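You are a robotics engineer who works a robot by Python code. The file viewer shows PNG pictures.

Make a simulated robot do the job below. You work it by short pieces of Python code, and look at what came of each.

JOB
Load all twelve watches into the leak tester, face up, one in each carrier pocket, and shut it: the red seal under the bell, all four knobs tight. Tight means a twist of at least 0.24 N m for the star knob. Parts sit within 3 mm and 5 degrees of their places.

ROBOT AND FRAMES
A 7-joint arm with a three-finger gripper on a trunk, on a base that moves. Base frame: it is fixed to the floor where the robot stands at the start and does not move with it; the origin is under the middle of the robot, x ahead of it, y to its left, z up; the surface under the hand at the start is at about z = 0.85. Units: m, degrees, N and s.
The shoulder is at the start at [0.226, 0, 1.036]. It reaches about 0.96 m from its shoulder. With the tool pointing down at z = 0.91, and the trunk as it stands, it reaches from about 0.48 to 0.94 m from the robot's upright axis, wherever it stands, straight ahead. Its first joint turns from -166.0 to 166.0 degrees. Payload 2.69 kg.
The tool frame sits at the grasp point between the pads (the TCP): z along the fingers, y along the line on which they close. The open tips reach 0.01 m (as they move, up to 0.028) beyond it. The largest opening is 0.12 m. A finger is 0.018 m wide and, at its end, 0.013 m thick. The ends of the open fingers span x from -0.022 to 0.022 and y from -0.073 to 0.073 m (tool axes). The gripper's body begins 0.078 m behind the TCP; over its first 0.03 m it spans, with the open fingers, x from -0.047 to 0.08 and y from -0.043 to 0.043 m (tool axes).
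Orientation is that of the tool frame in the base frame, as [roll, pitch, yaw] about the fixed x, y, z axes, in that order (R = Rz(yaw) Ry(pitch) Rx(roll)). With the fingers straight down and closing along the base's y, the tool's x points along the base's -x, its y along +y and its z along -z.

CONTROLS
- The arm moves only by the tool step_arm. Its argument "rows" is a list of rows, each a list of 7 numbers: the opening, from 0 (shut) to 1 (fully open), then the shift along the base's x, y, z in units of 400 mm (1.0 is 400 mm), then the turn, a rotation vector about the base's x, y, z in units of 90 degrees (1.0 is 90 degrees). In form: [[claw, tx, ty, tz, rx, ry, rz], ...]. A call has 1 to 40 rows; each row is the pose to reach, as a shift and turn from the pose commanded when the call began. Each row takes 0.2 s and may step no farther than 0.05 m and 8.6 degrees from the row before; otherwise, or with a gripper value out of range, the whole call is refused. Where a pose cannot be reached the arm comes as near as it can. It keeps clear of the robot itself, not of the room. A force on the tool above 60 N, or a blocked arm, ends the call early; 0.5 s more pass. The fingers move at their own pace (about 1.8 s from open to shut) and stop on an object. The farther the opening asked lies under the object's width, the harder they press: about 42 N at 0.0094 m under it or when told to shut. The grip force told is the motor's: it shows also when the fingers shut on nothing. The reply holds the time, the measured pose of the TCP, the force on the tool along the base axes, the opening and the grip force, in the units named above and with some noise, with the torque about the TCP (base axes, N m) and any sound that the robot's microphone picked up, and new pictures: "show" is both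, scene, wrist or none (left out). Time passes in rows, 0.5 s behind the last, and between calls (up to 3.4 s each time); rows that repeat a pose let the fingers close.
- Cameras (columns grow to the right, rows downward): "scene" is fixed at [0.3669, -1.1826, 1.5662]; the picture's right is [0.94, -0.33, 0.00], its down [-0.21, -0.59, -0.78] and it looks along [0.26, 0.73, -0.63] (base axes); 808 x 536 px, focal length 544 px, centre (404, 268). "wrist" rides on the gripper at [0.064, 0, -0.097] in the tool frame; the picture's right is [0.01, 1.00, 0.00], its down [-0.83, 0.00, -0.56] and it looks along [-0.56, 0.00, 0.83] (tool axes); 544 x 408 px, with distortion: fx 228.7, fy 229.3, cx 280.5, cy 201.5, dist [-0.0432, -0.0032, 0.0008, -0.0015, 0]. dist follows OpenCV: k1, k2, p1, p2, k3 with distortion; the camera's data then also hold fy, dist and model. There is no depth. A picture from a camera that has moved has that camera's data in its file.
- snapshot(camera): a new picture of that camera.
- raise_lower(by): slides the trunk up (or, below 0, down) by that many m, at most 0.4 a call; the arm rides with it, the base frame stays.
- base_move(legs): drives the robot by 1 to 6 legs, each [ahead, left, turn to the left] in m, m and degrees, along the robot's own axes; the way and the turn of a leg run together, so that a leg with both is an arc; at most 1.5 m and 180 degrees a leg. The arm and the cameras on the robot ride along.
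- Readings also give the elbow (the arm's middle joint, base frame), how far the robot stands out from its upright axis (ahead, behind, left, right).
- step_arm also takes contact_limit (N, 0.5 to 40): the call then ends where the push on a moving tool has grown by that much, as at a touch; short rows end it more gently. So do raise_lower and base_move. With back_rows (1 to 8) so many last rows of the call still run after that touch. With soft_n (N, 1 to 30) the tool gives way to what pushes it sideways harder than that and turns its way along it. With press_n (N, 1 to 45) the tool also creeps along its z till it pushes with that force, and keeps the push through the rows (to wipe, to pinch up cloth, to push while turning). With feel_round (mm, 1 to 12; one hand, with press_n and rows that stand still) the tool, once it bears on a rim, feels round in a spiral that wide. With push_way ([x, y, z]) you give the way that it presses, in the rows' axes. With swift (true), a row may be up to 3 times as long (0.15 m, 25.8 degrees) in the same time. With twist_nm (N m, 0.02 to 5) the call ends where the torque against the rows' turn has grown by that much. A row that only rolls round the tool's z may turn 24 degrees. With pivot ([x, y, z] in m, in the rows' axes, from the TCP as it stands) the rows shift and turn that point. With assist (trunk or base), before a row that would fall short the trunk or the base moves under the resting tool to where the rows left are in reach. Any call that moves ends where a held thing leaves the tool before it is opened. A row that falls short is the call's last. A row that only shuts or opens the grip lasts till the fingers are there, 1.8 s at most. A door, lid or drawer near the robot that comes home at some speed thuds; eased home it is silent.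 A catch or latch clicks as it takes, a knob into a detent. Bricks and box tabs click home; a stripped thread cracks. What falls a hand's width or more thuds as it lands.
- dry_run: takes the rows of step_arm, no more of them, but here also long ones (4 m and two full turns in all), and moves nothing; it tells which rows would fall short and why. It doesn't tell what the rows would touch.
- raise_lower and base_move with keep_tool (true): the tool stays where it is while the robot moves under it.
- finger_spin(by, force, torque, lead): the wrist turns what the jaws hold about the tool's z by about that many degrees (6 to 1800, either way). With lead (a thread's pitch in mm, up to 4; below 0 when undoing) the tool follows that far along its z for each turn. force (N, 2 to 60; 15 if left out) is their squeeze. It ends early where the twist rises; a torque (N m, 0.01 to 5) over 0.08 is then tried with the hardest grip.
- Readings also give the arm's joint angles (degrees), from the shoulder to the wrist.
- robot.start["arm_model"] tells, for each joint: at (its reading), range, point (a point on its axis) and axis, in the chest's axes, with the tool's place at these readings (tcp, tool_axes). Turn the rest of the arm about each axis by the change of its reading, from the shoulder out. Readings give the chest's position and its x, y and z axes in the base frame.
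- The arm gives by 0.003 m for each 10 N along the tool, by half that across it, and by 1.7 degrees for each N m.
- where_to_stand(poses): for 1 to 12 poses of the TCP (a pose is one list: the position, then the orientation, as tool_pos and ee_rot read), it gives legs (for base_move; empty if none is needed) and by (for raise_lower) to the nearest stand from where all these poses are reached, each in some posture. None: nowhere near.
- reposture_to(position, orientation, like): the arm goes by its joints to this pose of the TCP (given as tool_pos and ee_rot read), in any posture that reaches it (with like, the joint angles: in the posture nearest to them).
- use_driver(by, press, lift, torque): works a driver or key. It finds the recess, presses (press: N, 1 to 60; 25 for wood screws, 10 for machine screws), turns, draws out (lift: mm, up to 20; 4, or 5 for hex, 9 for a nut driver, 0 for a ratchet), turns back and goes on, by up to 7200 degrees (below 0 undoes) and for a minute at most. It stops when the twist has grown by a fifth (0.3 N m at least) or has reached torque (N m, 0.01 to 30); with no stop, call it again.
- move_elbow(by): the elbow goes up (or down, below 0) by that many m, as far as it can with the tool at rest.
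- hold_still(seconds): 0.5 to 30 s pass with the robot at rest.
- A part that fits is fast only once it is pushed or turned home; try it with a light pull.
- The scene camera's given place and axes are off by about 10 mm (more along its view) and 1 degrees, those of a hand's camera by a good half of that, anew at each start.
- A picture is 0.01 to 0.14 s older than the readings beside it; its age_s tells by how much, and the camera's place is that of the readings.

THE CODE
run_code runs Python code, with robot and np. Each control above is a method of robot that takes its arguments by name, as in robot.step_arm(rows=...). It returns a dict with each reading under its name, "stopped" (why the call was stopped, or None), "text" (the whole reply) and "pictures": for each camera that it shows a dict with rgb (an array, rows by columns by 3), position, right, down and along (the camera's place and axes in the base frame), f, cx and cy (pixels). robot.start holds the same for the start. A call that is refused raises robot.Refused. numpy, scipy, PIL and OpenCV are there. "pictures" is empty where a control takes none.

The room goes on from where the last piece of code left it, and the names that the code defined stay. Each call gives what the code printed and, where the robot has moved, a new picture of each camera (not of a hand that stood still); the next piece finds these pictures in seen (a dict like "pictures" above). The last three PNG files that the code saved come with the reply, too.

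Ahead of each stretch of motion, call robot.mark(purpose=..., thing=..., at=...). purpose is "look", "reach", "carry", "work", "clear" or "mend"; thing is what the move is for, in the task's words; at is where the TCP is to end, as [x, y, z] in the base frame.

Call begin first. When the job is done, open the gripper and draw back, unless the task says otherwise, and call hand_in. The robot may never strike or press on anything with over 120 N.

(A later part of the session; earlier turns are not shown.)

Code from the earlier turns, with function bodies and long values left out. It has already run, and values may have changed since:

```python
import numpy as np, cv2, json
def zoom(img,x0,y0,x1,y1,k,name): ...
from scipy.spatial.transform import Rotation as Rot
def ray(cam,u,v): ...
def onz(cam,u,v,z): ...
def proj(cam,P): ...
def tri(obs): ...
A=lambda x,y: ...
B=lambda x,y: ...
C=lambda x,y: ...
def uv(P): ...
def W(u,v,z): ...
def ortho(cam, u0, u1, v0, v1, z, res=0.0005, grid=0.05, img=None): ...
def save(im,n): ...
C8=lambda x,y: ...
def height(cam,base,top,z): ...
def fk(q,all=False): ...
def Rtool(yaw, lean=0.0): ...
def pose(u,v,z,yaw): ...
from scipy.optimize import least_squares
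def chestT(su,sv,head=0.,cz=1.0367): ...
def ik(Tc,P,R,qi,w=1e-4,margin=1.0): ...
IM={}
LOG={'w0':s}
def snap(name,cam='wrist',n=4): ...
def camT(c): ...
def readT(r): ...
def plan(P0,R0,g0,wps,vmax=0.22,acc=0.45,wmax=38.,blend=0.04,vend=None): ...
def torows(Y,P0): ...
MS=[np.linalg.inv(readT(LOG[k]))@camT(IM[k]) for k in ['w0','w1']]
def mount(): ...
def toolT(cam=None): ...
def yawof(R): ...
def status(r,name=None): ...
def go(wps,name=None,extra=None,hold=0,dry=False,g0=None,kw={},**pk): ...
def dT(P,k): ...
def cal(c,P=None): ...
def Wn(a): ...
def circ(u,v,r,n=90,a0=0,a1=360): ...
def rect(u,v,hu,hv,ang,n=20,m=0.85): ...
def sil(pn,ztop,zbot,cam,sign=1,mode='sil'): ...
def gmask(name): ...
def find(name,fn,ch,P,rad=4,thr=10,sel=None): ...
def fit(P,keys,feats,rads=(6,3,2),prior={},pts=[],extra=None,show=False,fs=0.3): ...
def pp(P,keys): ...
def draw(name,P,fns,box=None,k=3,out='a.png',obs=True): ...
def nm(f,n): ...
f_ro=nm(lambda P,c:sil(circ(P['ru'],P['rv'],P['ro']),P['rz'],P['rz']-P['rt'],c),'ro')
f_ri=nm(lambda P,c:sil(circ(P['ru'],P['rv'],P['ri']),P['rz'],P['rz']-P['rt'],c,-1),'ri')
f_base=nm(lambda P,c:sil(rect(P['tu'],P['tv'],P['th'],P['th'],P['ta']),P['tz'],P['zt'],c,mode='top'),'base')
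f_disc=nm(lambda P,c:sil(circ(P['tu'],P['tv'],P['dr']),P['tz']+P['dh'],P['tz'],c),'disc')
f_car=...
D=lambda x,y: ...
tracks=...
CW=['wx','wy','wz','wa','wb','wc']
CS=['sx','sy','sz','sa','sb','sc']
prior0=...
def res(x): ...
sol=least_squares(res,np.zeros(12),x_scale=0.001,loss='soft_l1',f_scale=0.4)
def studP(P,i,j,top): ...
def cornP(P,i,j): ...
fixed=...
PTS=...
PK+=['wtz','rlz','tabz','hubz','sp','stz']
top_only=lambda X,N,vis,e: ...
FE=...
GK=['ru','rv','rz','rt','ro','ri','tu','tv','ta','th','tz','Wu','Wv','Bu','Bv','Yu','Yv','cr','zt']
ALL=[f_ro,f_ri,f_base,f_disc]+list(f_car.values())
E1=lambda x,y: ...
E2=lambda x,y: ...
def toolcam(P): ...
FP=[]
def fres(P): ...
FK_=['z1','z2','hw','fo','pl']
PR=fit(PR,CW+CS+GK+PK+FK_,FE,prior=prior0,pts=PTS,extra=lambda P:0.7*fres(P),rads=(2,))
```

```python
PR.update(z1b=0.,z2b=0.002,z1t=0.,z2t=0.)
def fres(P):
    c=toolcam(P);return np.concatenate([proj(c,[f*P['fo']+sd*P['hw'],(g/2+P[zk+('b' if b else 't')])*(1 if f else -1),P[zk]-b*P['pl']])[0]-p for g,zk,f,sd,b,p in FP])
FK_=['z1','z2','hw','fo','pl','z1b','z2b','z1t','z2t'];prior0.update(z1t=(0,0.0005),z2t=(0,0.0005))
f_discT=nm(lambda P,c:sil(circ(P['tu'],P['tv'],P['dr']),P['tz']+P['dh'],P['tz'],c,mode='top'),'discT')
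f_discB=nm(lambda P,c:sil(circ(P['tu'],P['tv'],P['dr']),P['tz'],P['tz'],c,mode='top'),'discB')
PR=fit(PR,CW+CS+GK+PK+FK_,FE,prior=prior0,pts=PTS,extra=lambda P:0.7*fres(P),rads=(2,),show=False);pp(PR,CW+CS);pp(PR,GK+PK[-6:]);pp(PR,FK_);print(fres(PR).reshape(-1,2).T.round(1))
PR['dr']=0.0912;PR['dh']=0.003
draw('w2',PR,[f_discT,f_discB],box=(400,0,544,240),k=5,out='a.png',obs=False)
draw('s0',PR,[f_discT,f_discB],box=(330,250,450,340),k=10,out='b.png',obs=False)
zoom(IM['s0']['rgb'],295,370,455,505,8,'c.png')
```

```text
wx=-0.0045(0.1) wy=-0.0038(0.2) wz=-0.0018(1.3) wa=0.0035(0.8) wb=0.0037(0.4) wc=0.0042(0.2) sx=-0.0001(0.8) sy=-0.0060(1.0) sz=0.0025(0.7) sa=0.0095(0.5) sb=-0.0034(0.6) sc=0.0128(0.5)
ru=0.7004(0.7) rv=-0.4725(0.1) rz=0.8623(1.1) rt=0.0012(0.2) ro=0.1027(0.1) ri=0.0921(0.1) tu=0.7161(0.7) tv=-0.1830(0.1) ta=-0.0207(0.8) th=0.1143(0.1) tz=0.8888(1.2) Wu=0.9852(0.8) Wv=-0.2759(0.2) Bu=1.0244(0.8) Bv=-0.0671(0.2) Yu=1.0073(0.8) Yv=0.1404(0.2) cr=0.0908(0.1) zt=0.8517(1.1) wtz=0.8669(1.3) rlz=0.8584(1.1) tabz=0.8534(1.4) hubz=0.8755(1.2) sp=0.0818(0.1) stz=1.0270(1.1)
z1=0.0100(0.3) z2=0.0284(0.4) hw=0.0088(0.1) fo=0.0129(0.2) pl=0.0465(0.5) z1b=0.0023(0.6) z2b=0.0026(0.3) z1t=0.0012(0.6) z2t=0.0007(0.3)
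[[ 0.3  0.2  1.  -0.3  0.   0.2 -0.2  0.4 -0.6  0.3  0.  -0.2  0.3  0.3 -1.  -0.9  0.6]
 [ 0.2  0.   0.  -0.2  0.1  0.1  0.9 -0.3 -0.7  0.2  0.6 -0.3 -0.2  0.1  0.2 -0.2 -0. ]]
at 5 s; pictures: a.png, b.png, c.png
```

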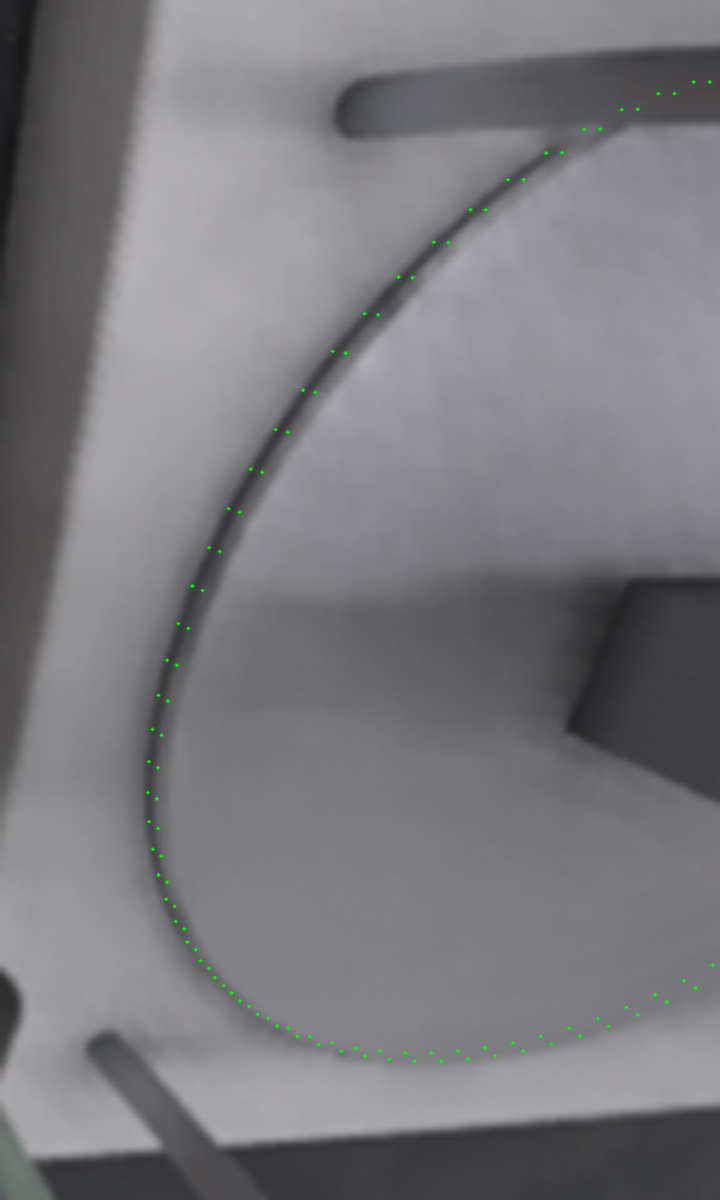

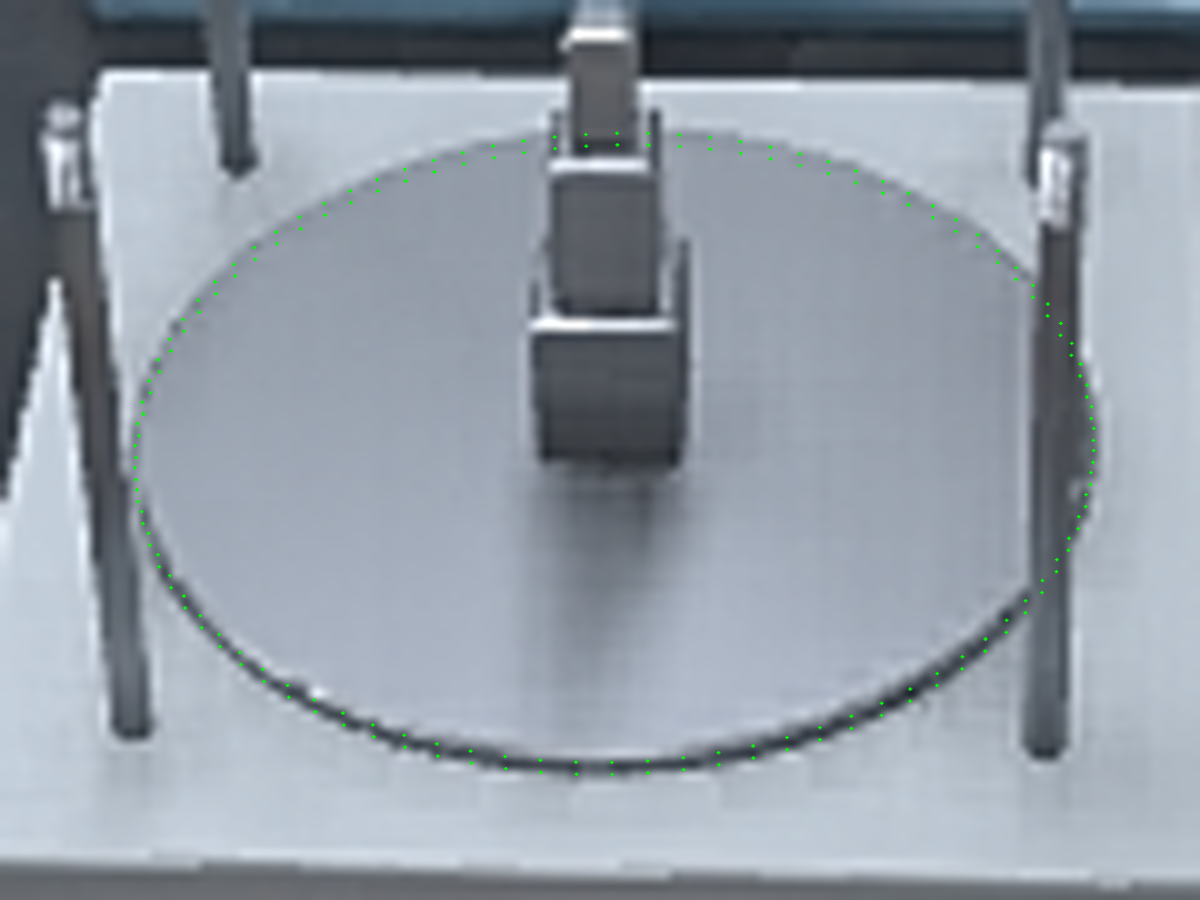

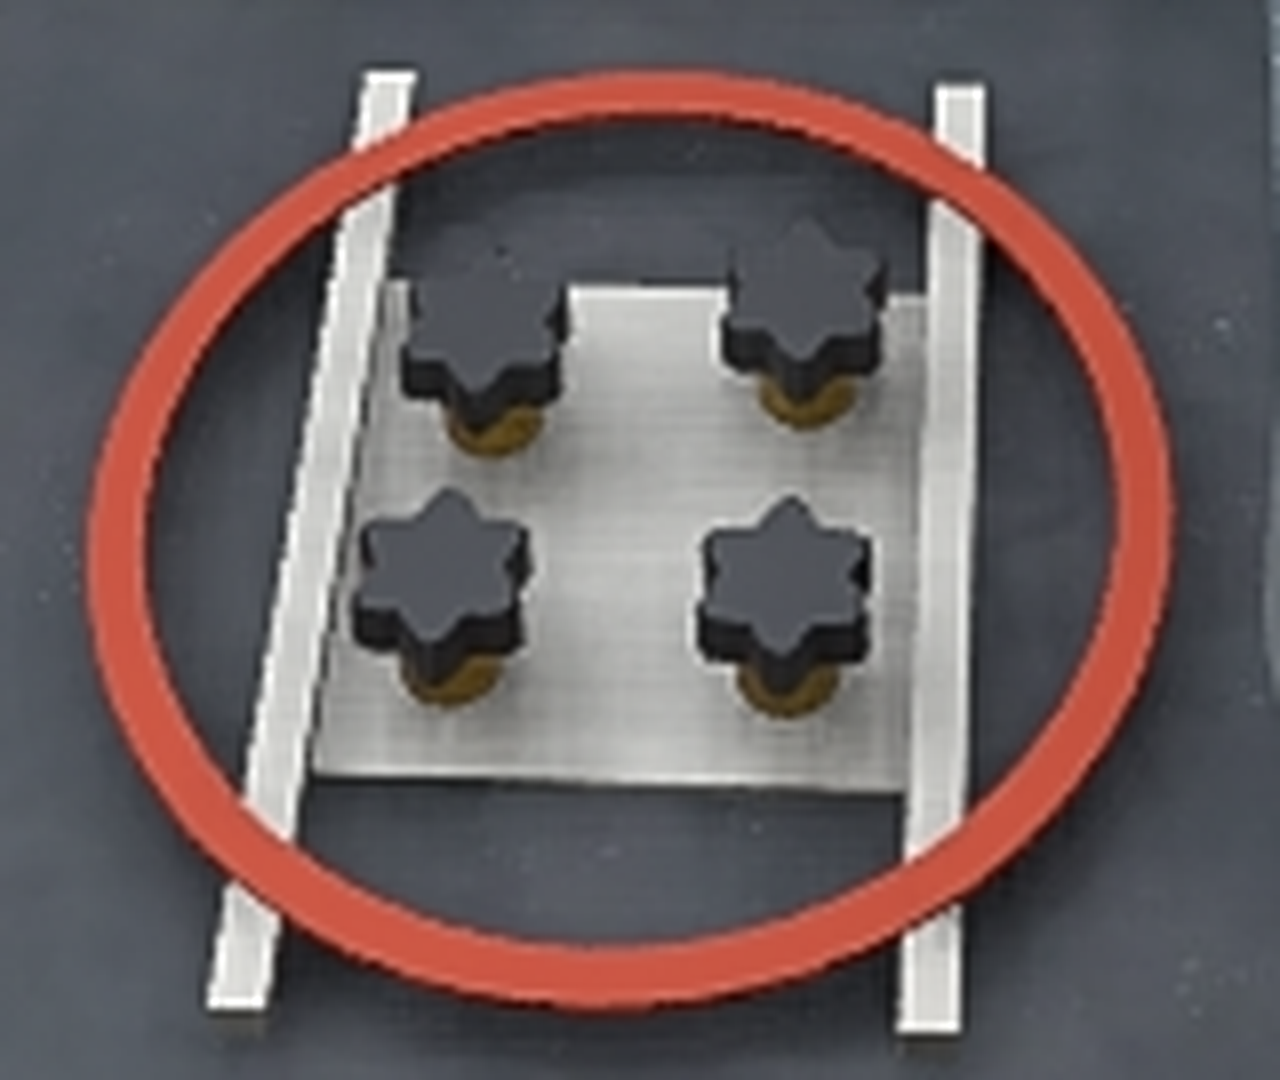

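```python
def dirv(a): return np.array([np.cos(np.radians(a)),np.sin(np.radians(a))])
gp=np.array([PR['ru'],PR['rv']])+0.0974*dirv(78)
robot.mark(purpose='reach',thing='red seal',at=list(W(*gp,0.885)))
r=go([(W(*gp,0.94),Rtool(-12),0.028),(W(*gp,0.905),None,0.028)],name='w3',vmax=0.15)
draw('w3',PR,ALL,k=2.5,out='a.png',obs=False);zoom(IM['w3']['rgb'],190,130,410,280,6,'b.png')
```

```text
t=7.0 uvz [ 0.7214 -0.3766  0.9046] yaw -12.07 tilt [-0.22 -0.16] gap 0.0285 grip 0.5 F(uvz) [ 0.2 -0.   0.4] Tq [-0.01 -0.03  0.01]
   q [-22.3, 103.4, 81.0, 119.9, 73.8, 90.8, 93.6] elbow [ 0.742 -0.012  1.126] chest z 1.0365 stopped: None
   >> joints allow a turn about the tool's z of: [80.0, -270.0]
at 7 s; pictures: scene, wrist, a.png, b.png
```

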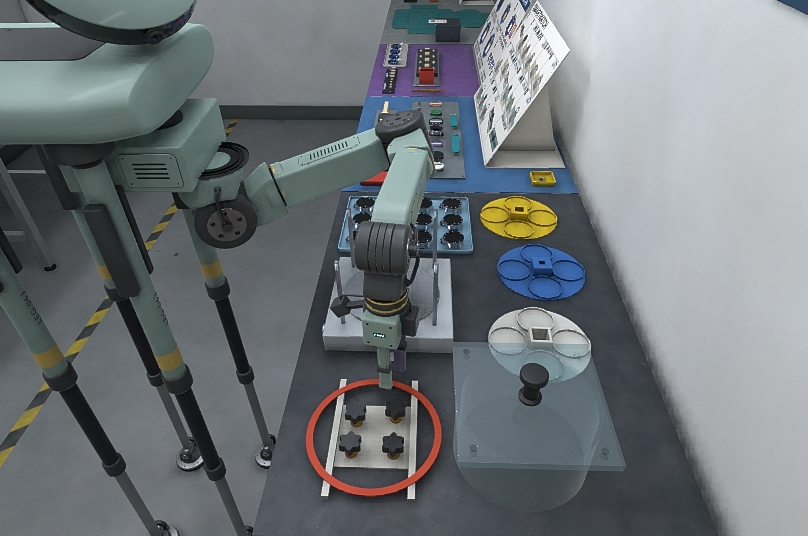

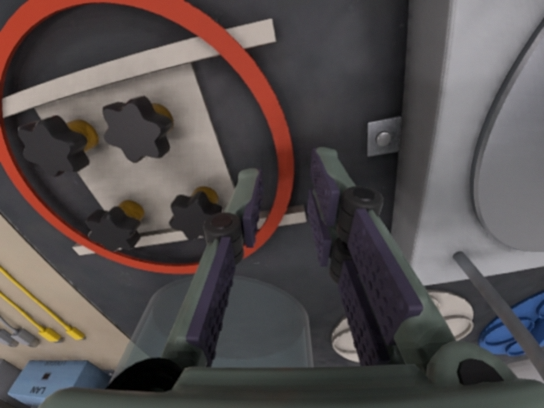

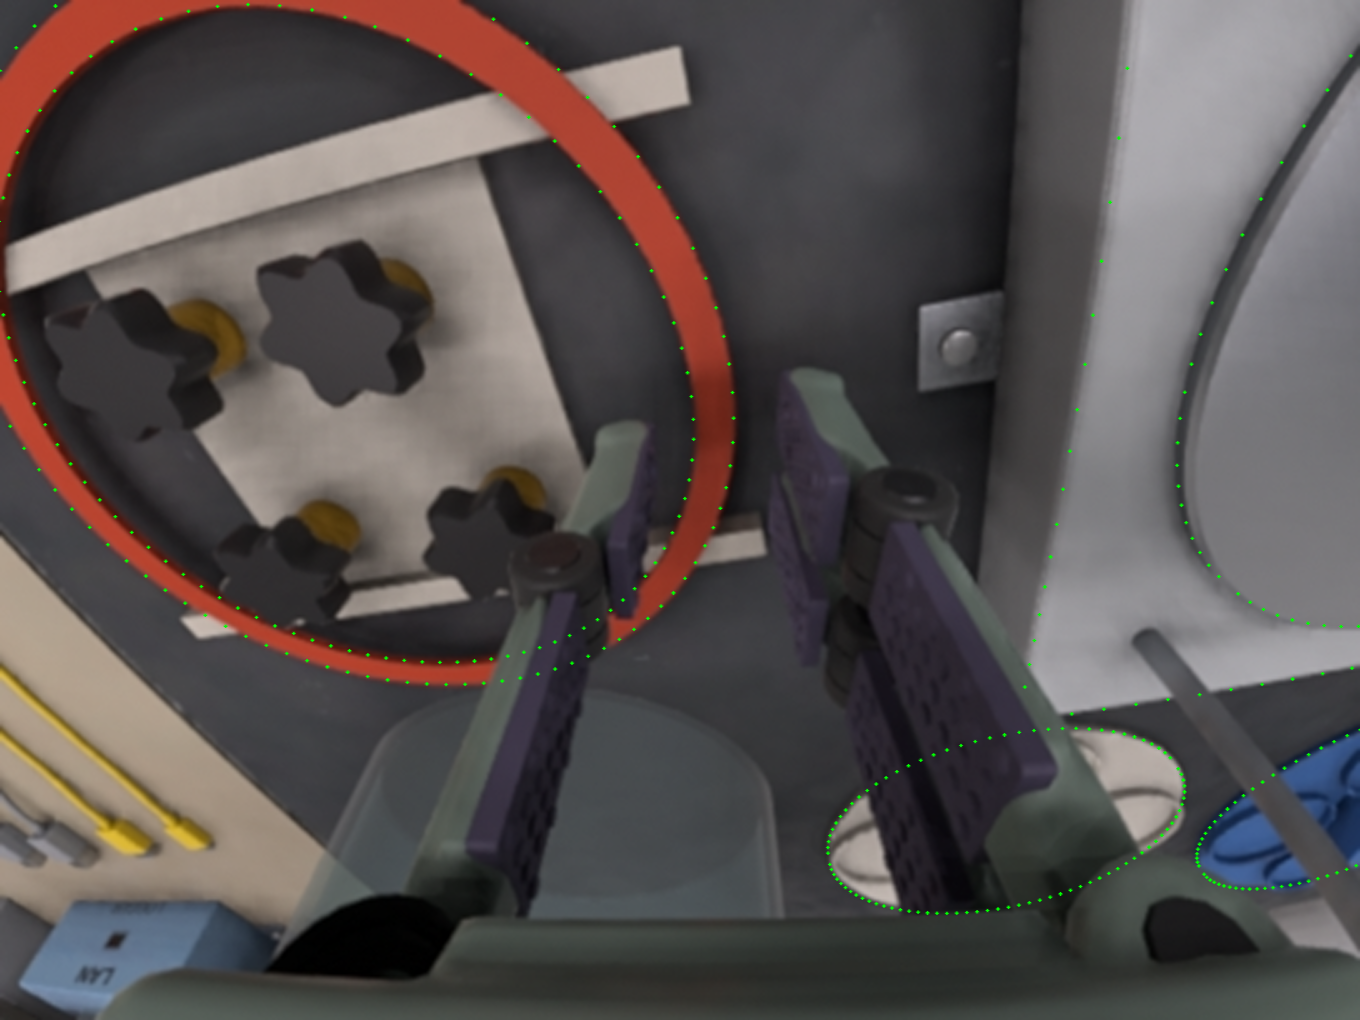

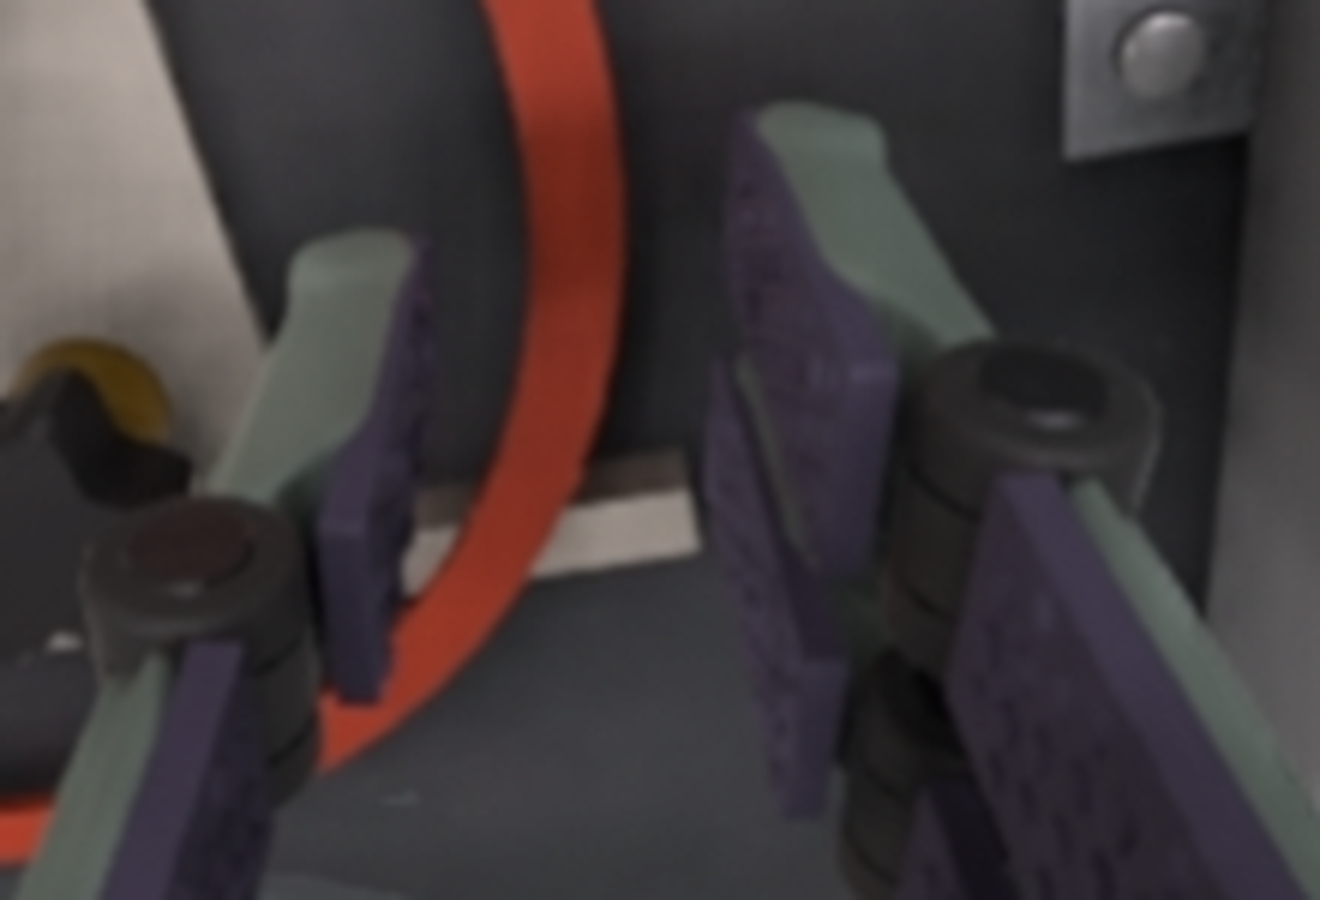

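```python
FP+=[(0.0285,'z3',f,sd,b,E2(*p)) for f,sd,b,p in [(0,1,0,(430,238)),(1,1,0,(735,113)),(-1,1,0,(718,357)),(-1,-1,0,(704,490)),(0,1,1,(363,523)),(0,-1,1,(378,702)),(1,1,1,(855,370)),(-1,-1,1,(786,815))]]
PR.update(z3=0.028,z3b=0.0025,z3t=0.0007);FK_+=['z3','z3b','z3t'];prior0.update(z3t=(0,0.0005))
FE+=[('w3',f,'red',15) for f in (f_ro,f_ri)]+[('w3',f_base,'lum',10,top_only)]
PTS+=[('w3',fixed['sNRb'],np.array(D(1148,640)),1.)]
PR=fit(PR,CW+CS+GK+PK+FK_,FE,prior=prior0,pts=PTS,extra=lambda P:0.7*fres(P),rads=(3,2,),show=True);pp(PR,CW+CS);pp(PR,GK+PK[-6:]);pp(PR,FK_)
print(np.array([m[:3,3] for m in MS]))
zoom(IM['w3']['rgb'],0,150,260,290,5,'a.png')
```

```text
s0 ro 90 med -0.12 mad 0.12
   s0 ri 90 med -0.03 mad 0.06
   w1 ro 30 med -0.12 mad 0.16
   w1 ri 31 med -0.28 mad 0.28
   w2 ro 77 med 0.07 mad 0.11
   w2 ri 83 med -0.09 mad 0.18
   s0 base 55 med 0.01 mad 0.12
   w0 base 7 med 0.13 mad 0.15
   w1 base 31 med -0.12 mad 0.12
   w2 base 15 med 0.05 mad 0.08
   s0 carW 43 med 0.14 mad 0.25
   w1 carW 36 med -0.01 mad 0.12
   s0 carB 86 med 0.13 mad 0.24
   w0 carB 60 med 0.01 mad 0.29
   w1 carB 90 med -0.11 mad 0.13
   w2 carB 53 med -0.12 mad 0.27
   s0 carY 87 med 0.11 mad 0.17
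   w1 carY 75 med -0.02 mad 0.08
   w3 ro 56 med -0.07 mad 0.14
   w3 ri 74 med 0.21 mad 0.35
   w3 base 9 med 0.24 mad 0.24
   pt s0 [-0.39  0.25]
   pt w1 [ 0.16 -0.45]
   pt w2 [-0.18 -0.62]
   pt s0 [0.15 0.07]
   pt w1 [ 1.44 -0.55]
   pt w2 [-0.12  1.18]
   pt w1 [-0.27 -0.01]
   pt w0 [ 0.02 -0.28]
   pt s0 [ 0.44 -0.54]
   pt w1 [ 0.15 -0.44]
   pt s0 [-0.02  0.24]
   pt w2 [-0.83  0.08]
   pt s0 [-0.2   0.39]
   pt w0 [0.01 0.16]
   pt s0 [0.09 0.77]
   pt w2 [ 0.08 -0.04]
   pt w1 [ 0.02 -0.12]
   pt w0 [-0.08  0.28]
   pt s0 [ 0.13 -0.06]
   pt w2 [-0.03 -0.05]
   pt s0 [-0.14  0.13]
   pt w2 [0.1  0.03]
   pt s0 [0.01 0.03]
   pt w2 [0.16 0.55]
   pt w1 [-0.26 -0.35]
   pt s0 [-0.14  0.14]
   pt w2 [0.13 0.06]
   pt s0 [0.18 0.04]
   pt w1 [ 0.25 -0.02]
   pt w0 [-0.08 -0.45]
   pt s0 [-0.45 -0.04]
   pt w1 [-0.05  0.37]
   pt s0 [-1.13 -0.08]
   pt w1 [0.03 0.01]
   pt w0 [-0.17  0.5 ]
   pt s0 [-0.22  0.17]
   pt w1 [-0.1  -0.04]
   pt w0 [0.12 0.54]
   pt s0 [-0.18  0.46]
   pt w1 [-0.07 -0.05]
   pt w0 [0.12 1.13]
   pt s0 [-0.01  0.46]
   pt w1 [-0.13 -0.17]
   pt w0 [0.31 0.55]
   pt s0 [-0.26  0.15]
   pt w1 [0.04 0.15]
   pt s0 [-0.11  0.5 ]
   pt w1 [0.07 0.09]
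   pt s0 [-0.22  0.01]
   pt w1 [0.55 0.62]
   pt w0 [-0.17  0.38]
   pt s0 [0.31 0.47]
   pt w1 [ 0.49 -0.36]
   pt s0 [-0.04 -1.12]
   pt w0 [-0.48  1.05]
   pt s0 [-1.16 -0.1 ]
   pt w0 [-0.08  0.18]
   pt s0 [-0.25 -0.25]
   pt w0 [-0.09  0.11]
   pt s0 [0.11 0.2 ]
   pt s0 [ 0.44 -1.33]
   pt w3 [-1.23 -2.07]
wx=-0.0042(0.1) wy=-0.0042(0.2) wz=0.0000(0.7) wa=0.0009(0.4) wb=0.0035(0.3) wc=0.0046(0.2) sx=0.0010(0.6) sy=-0.0056(0.8) sz=0.0024(0.6) sa=0.0089(0.5) sb=-0.0029(0.5) sc=0.0123(0.5)
ru=0.7019(0.4) rv=-0.4723(0.1) rz=0.8603(0.6) rt=0.0008(0.1) ro=0.1029(0.1) ri=0.0922(0.1) tu=0.7176(0.4) tv=-0.1825(0.1) ta=-0.0219(0.8) th=0.1145(0.1) tz=0.8869(0.7) Wu=0.9870(0.4) Wv=-0.2758(0.2) Bu=1.0262(0.4) Bv=-0.0668(0.2) Yu=1.0092(0.4) Yv=0.1406(0.2) cr=0.0909(0.1) zt=0.8505(0.7) wtz=0.8651(0.8) rlz=0.8567(0.7) tabz=0.8511(0.9) hubz=0.8742(0.8) sp=0.0818(0.1) stz=1.0256(0.7)
z1=0.0100(0.3) z2=0.0280(0.4) hw=0.0086(0.1) fo=0.0128(0.1) pl=0.0455(0.3) z1b=0.0014(0.4) z2b=0.0022(0.2) z1t=0.0002(0.3) z2t=0.0002(0.2) z3=0.0283(0.4) z3b=0.0022(0.1) z3t=0.0001(0.2)
[[ 0.0658  0.0002 -0.0967]
 [ 0.0645 -0.0007 -0.0962]
 [ 0.0626  0.0015 -0.0957]
 [ 0.0631 -0.0005 -0.0952]]
at 7 s; pictures: a.png
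```

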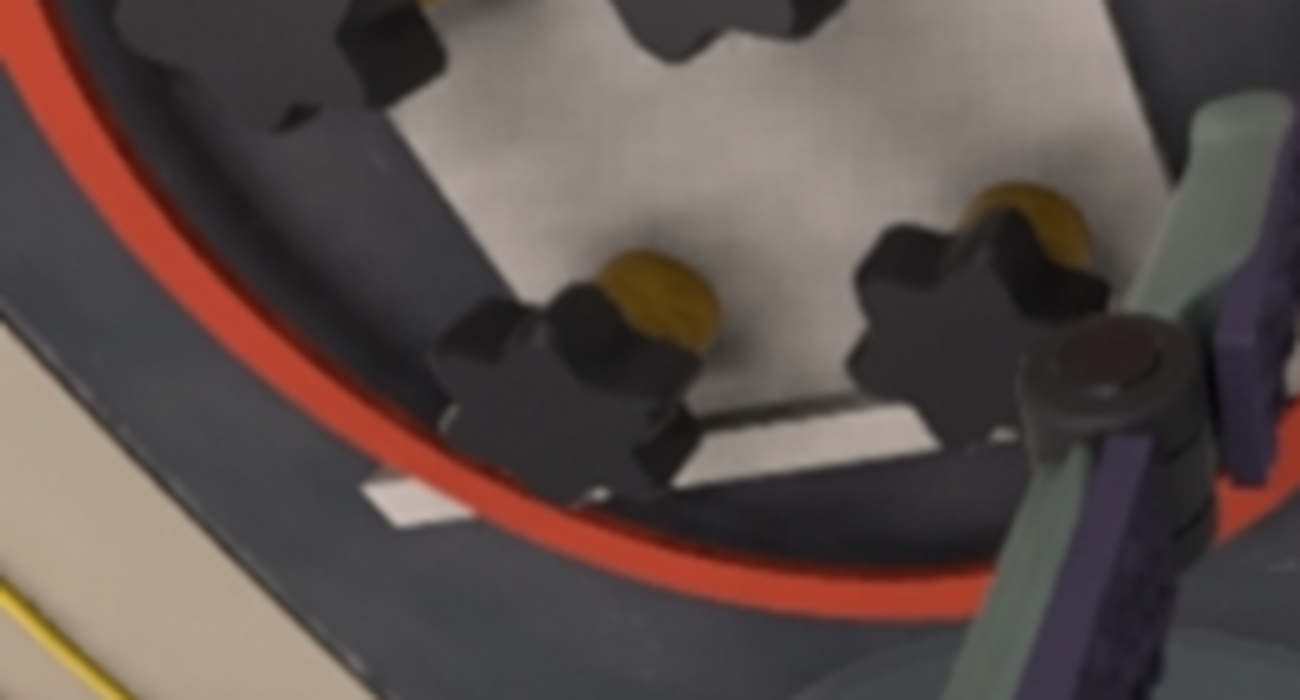

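```python
def mount():
    M=np.eye(4);M[:3,:3]=Rot.from_matrix([m[:3,:3] for m in MS]).mean().as_matrix();M[:3,3]=(np.sum([m[:3,3] for m in MS],0)+10*np.array([0.064,0,-0.097]))/(len(MS)+10);return M
gp=np.array([PR['ru'],PR['rv']])+0.0972*dirv(78)
r=go([(W(*gp,0.8840),Rtool(-12),0.026)],hold=1,extra=[0.0,0.0],name='w4',vmax=0.08,acc=0.25)
draw('w4',PR,[f_ro,f_ri],k=2.5,out='a.png',obs=False);zoom(IM['w4']['rgb'],190,130,410,280,6,'b.png')
```

```text
t=9.1 uvz [ 0.721  -0.3785  0.8852] yaw -12.03 tilt [0.26 0.17] gap 0.0093 grip 41.8 F(uvz) [ 0.8 -0.3  0.1] Tq [ 0.05  0.03 -0.02]
   q [-21.7, 102.4, 83.5, 120.5, 76.2, 89.5, 93.0] elbow [ 0.744 -0.015  1.116] chest z 1.0365 stopped: None
   >> mean force: [-0.01, -0.19, 0.03]
   >> joints allow a turn about the tool's z of: [80.0, -270.0]
at 9 s; pictures: scene, wrist, a.png, b.png
```

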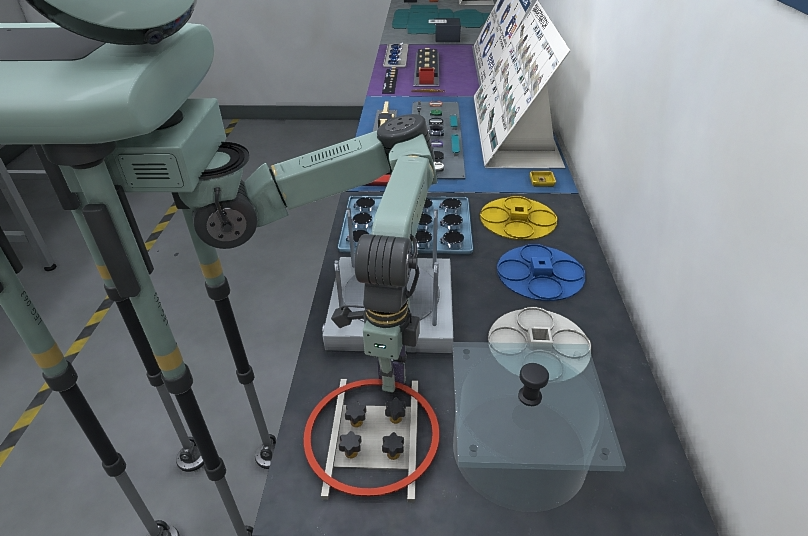

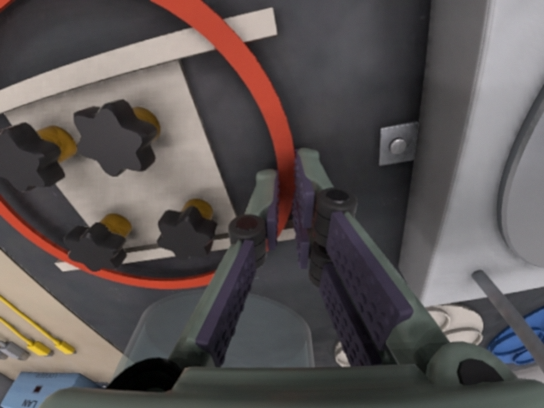

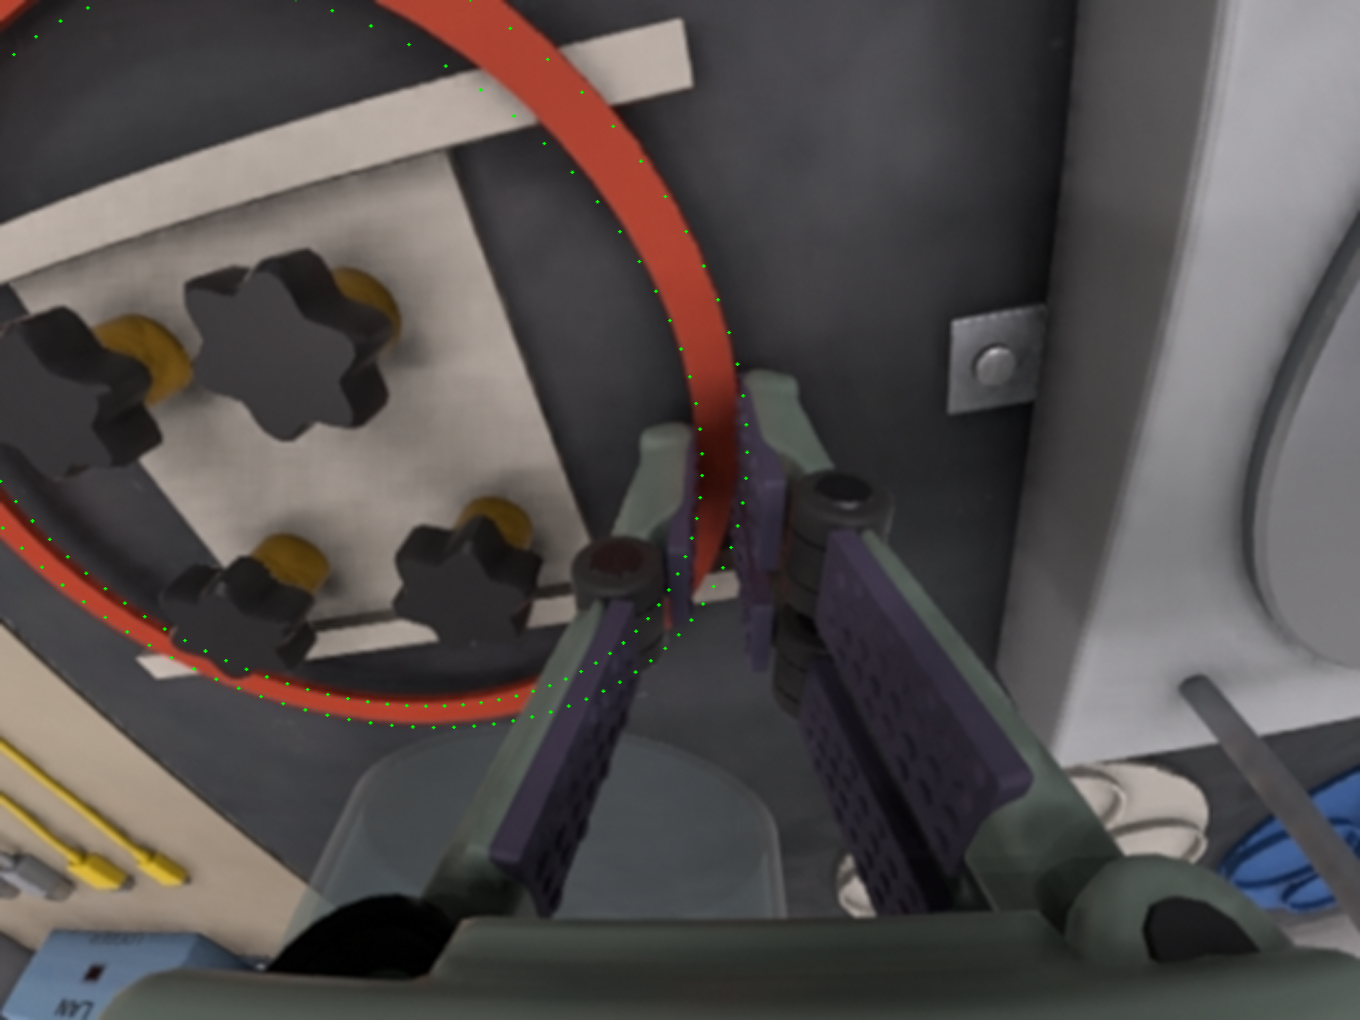

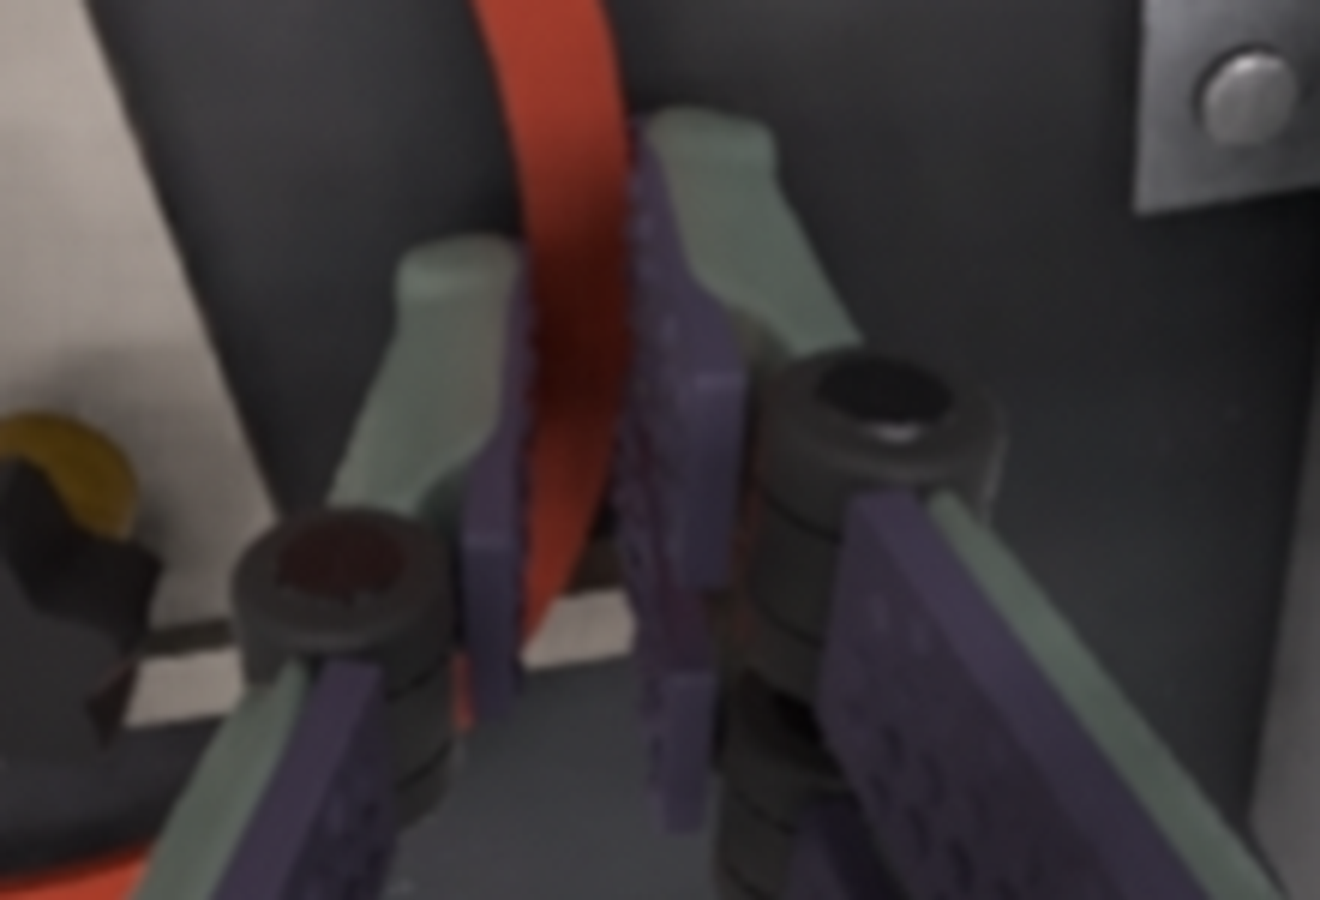

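```python
print(seen['wrist']['position'],IM['w4']['position'],seen['wrist']['along'],IM['w4']['along'])
for i in range(3):
    x=robot.snapshot(camera='wrist');print(x['text'],x['pictures']['wrist']['position'],x['pictures']['wrist']['along'])
def Tchest(r):
    T=np.eye(4);T[:3,:3]=np.array(r['chest axes']).T;T[:3,3]=r['chest position'];return T
print(LOG['w4']['chest axes'])
for k in ['w1','w2','w3','w4']:
    r_=LOG[k];T=np.eye(4);T[:3,:3]=Rot.from_euler('z',r_['robot x, y, heading'][2],degrees=True).as_matrix();T[:3,3]=r_['chest position'];F=T@fk(r_['joint angles'])
    print(k,'cam',uv(toolT(IM[k])[:3,3]),'read',uv(r_['tool_pos']),'fk',uv(F[:3,3]),'tilt cam',np.degrees(uv(toolT(IM[k])[:3,2])[:2]).round(2),'read',np.degrees(uv(readT(r_)[:3,2])[:2]).round(2),'fk',np.degrees(uv(F[:3,2])[:2]).round(2),r_['chest position'],r_['robot x, y, heading'])
# static scene check in w4: rails + base
f_q=lambda P:fit(P,['ru','rv','rz'],[('w4',f,'red',15) for f in (f_ro,f_ri)],rads=(10,4,2),show=True)
Q=f_q(PR);pp(Q,['ru','rv','rz'])
draw('w4',PR,[f_base,f_discB,f_discT,np.array([W(PR[k+'_u'],PR[k+'_v'],PR['rlz']) for k in ['r1','r2','r3','r4']])],k=2.5,out='a.png',obs=False);
```

```text
[ 0.4833 -0.577   0.9816] [ 0.4833 -0.577   0.9816] [ 0.4713 -0.3012 -0.829 ] [ 0.4713 -0.3012 -0.829 ]
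taken [ 0.4833 -0.577   0.9816] [ 0.4713 -0.3012 -0.829 ]
taken [ 0.4833 -0.577   0.9816] [ 0.4713 -0.3012 -0.829 ]
taken [ 0.4833 -0.577   0.9816] [ 0.4713 -0.3012 -0.829 ]
[[0.9353, -0.3539, 0.0], [0.3539, 0.9353, 0.0], [0.0, 0.0, 1.0]]
w1 cam [ 0.8268 -0.0306  1.1707] read [ 0.8273 -0.03    1.1711] fk [ 0.8263 -0.0284  1.1708] tilt cam [ 0.02 -0.05] read [ 0.  -0.1] fk [-0.14 -0.07] [0.243, -0.2182, 1.0365] [0.1275, -0.1721, -20.6]
w2 cam [ 0.711  -0.4051  0.9888] read [ 0.7095 -0.4065  0.9897] fk [ 0.7108 -0.4033  0.99  ] tilt cam [-0.02 -0.02] read [-0.01 -0.1 ] fk [-0.07  0.01] [0.2432, -0.2185, 1.0365] [0.1277, -0.1725, -20.6]
w3 cam [ 0.7215 -0.3764  0.9039] read [ 0.7208 -0.3759  0.9054] fk [ 0.721  -0.375   0.9055] tilt cam [-0.21 -0.12] read [-0.14 -0.17] fk [-0.15 -0.11] [0.2432, -0.2185, 1.0365] [0.1278, -0.1725, -20.6]
w4 cam [ 0.721  -0.3785  0.8852] read [ 0.7212 -0.3767  0.8867] fk [ 0.7216 -0.3766  0.8858] tilt cam [0.26 0.17] read [0.28 0.35] fk [0.19 0.27] [0.2432, -0.2185, 1.0365] [0.1277, -0.1725, -20.6]
   w4 ro 35 med 0.11 mad 0.14
   w4 ri 39 med 0.44 mad 0.53
ru=0.6965(0.1) rv=-0.4730(0.1) rz=0.8622(0.1)
at 9 s; pictures: a.png
```

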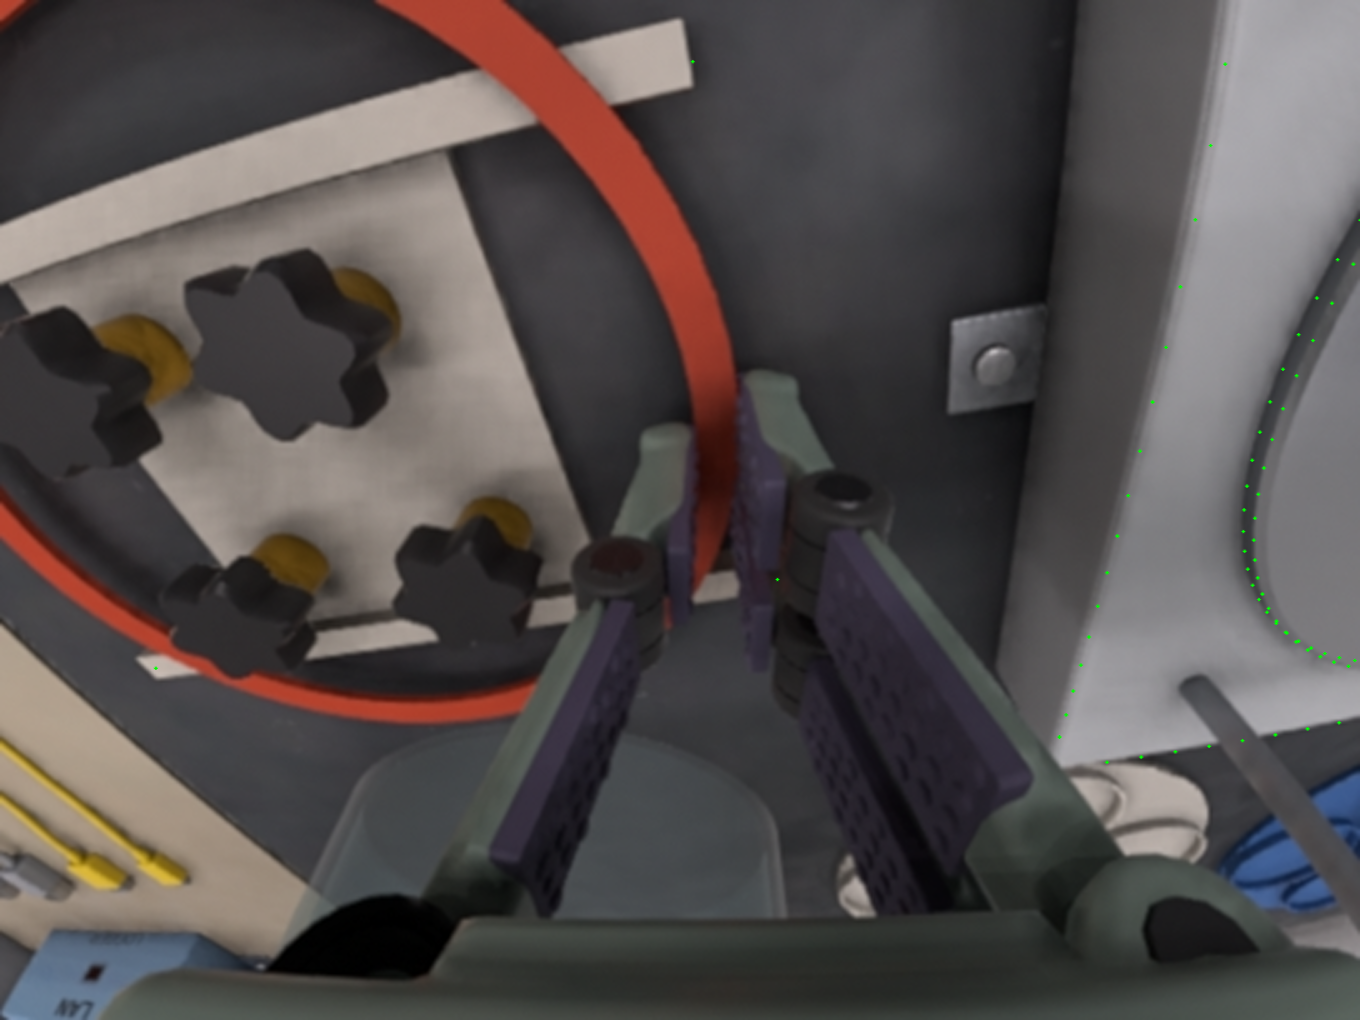

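```python
robot.mark(purpose='carry',thing='red seal',at=list(W(0.738,-0.087,0.92)))
r=go([(W(0.718,-0.378,0.96),None,0.0),(W(0.718,-0.368,1.085),Rtool(-12),0.0)],name='w5',vmax=0.15,acc=0.2)
zoom(IM['w5']['rgb'],0,0,544,408,2.5,'a.png')
```

```text
t=11.6 uvz [ 0.7186 -0.3659  1.0849] yaw -12.02 tilt [0.3  0.31] gap 0.0093 grip 42.3 F(uvz) [-0.1  0.1 -0.3] Tq [ 0.04 -0.01 -0.03]
   q [-21.7, 115.1, 63.4, 105.6, 57.6, 106.3, 97.9] elbow [ 0.715 -0.028  1.202] chest z 1.0365 stopped: None
   >> joints allow a turn about the tool's z of: [80.0, -270.0]
at 12 s; pictures: scene, wrist, a.png
```

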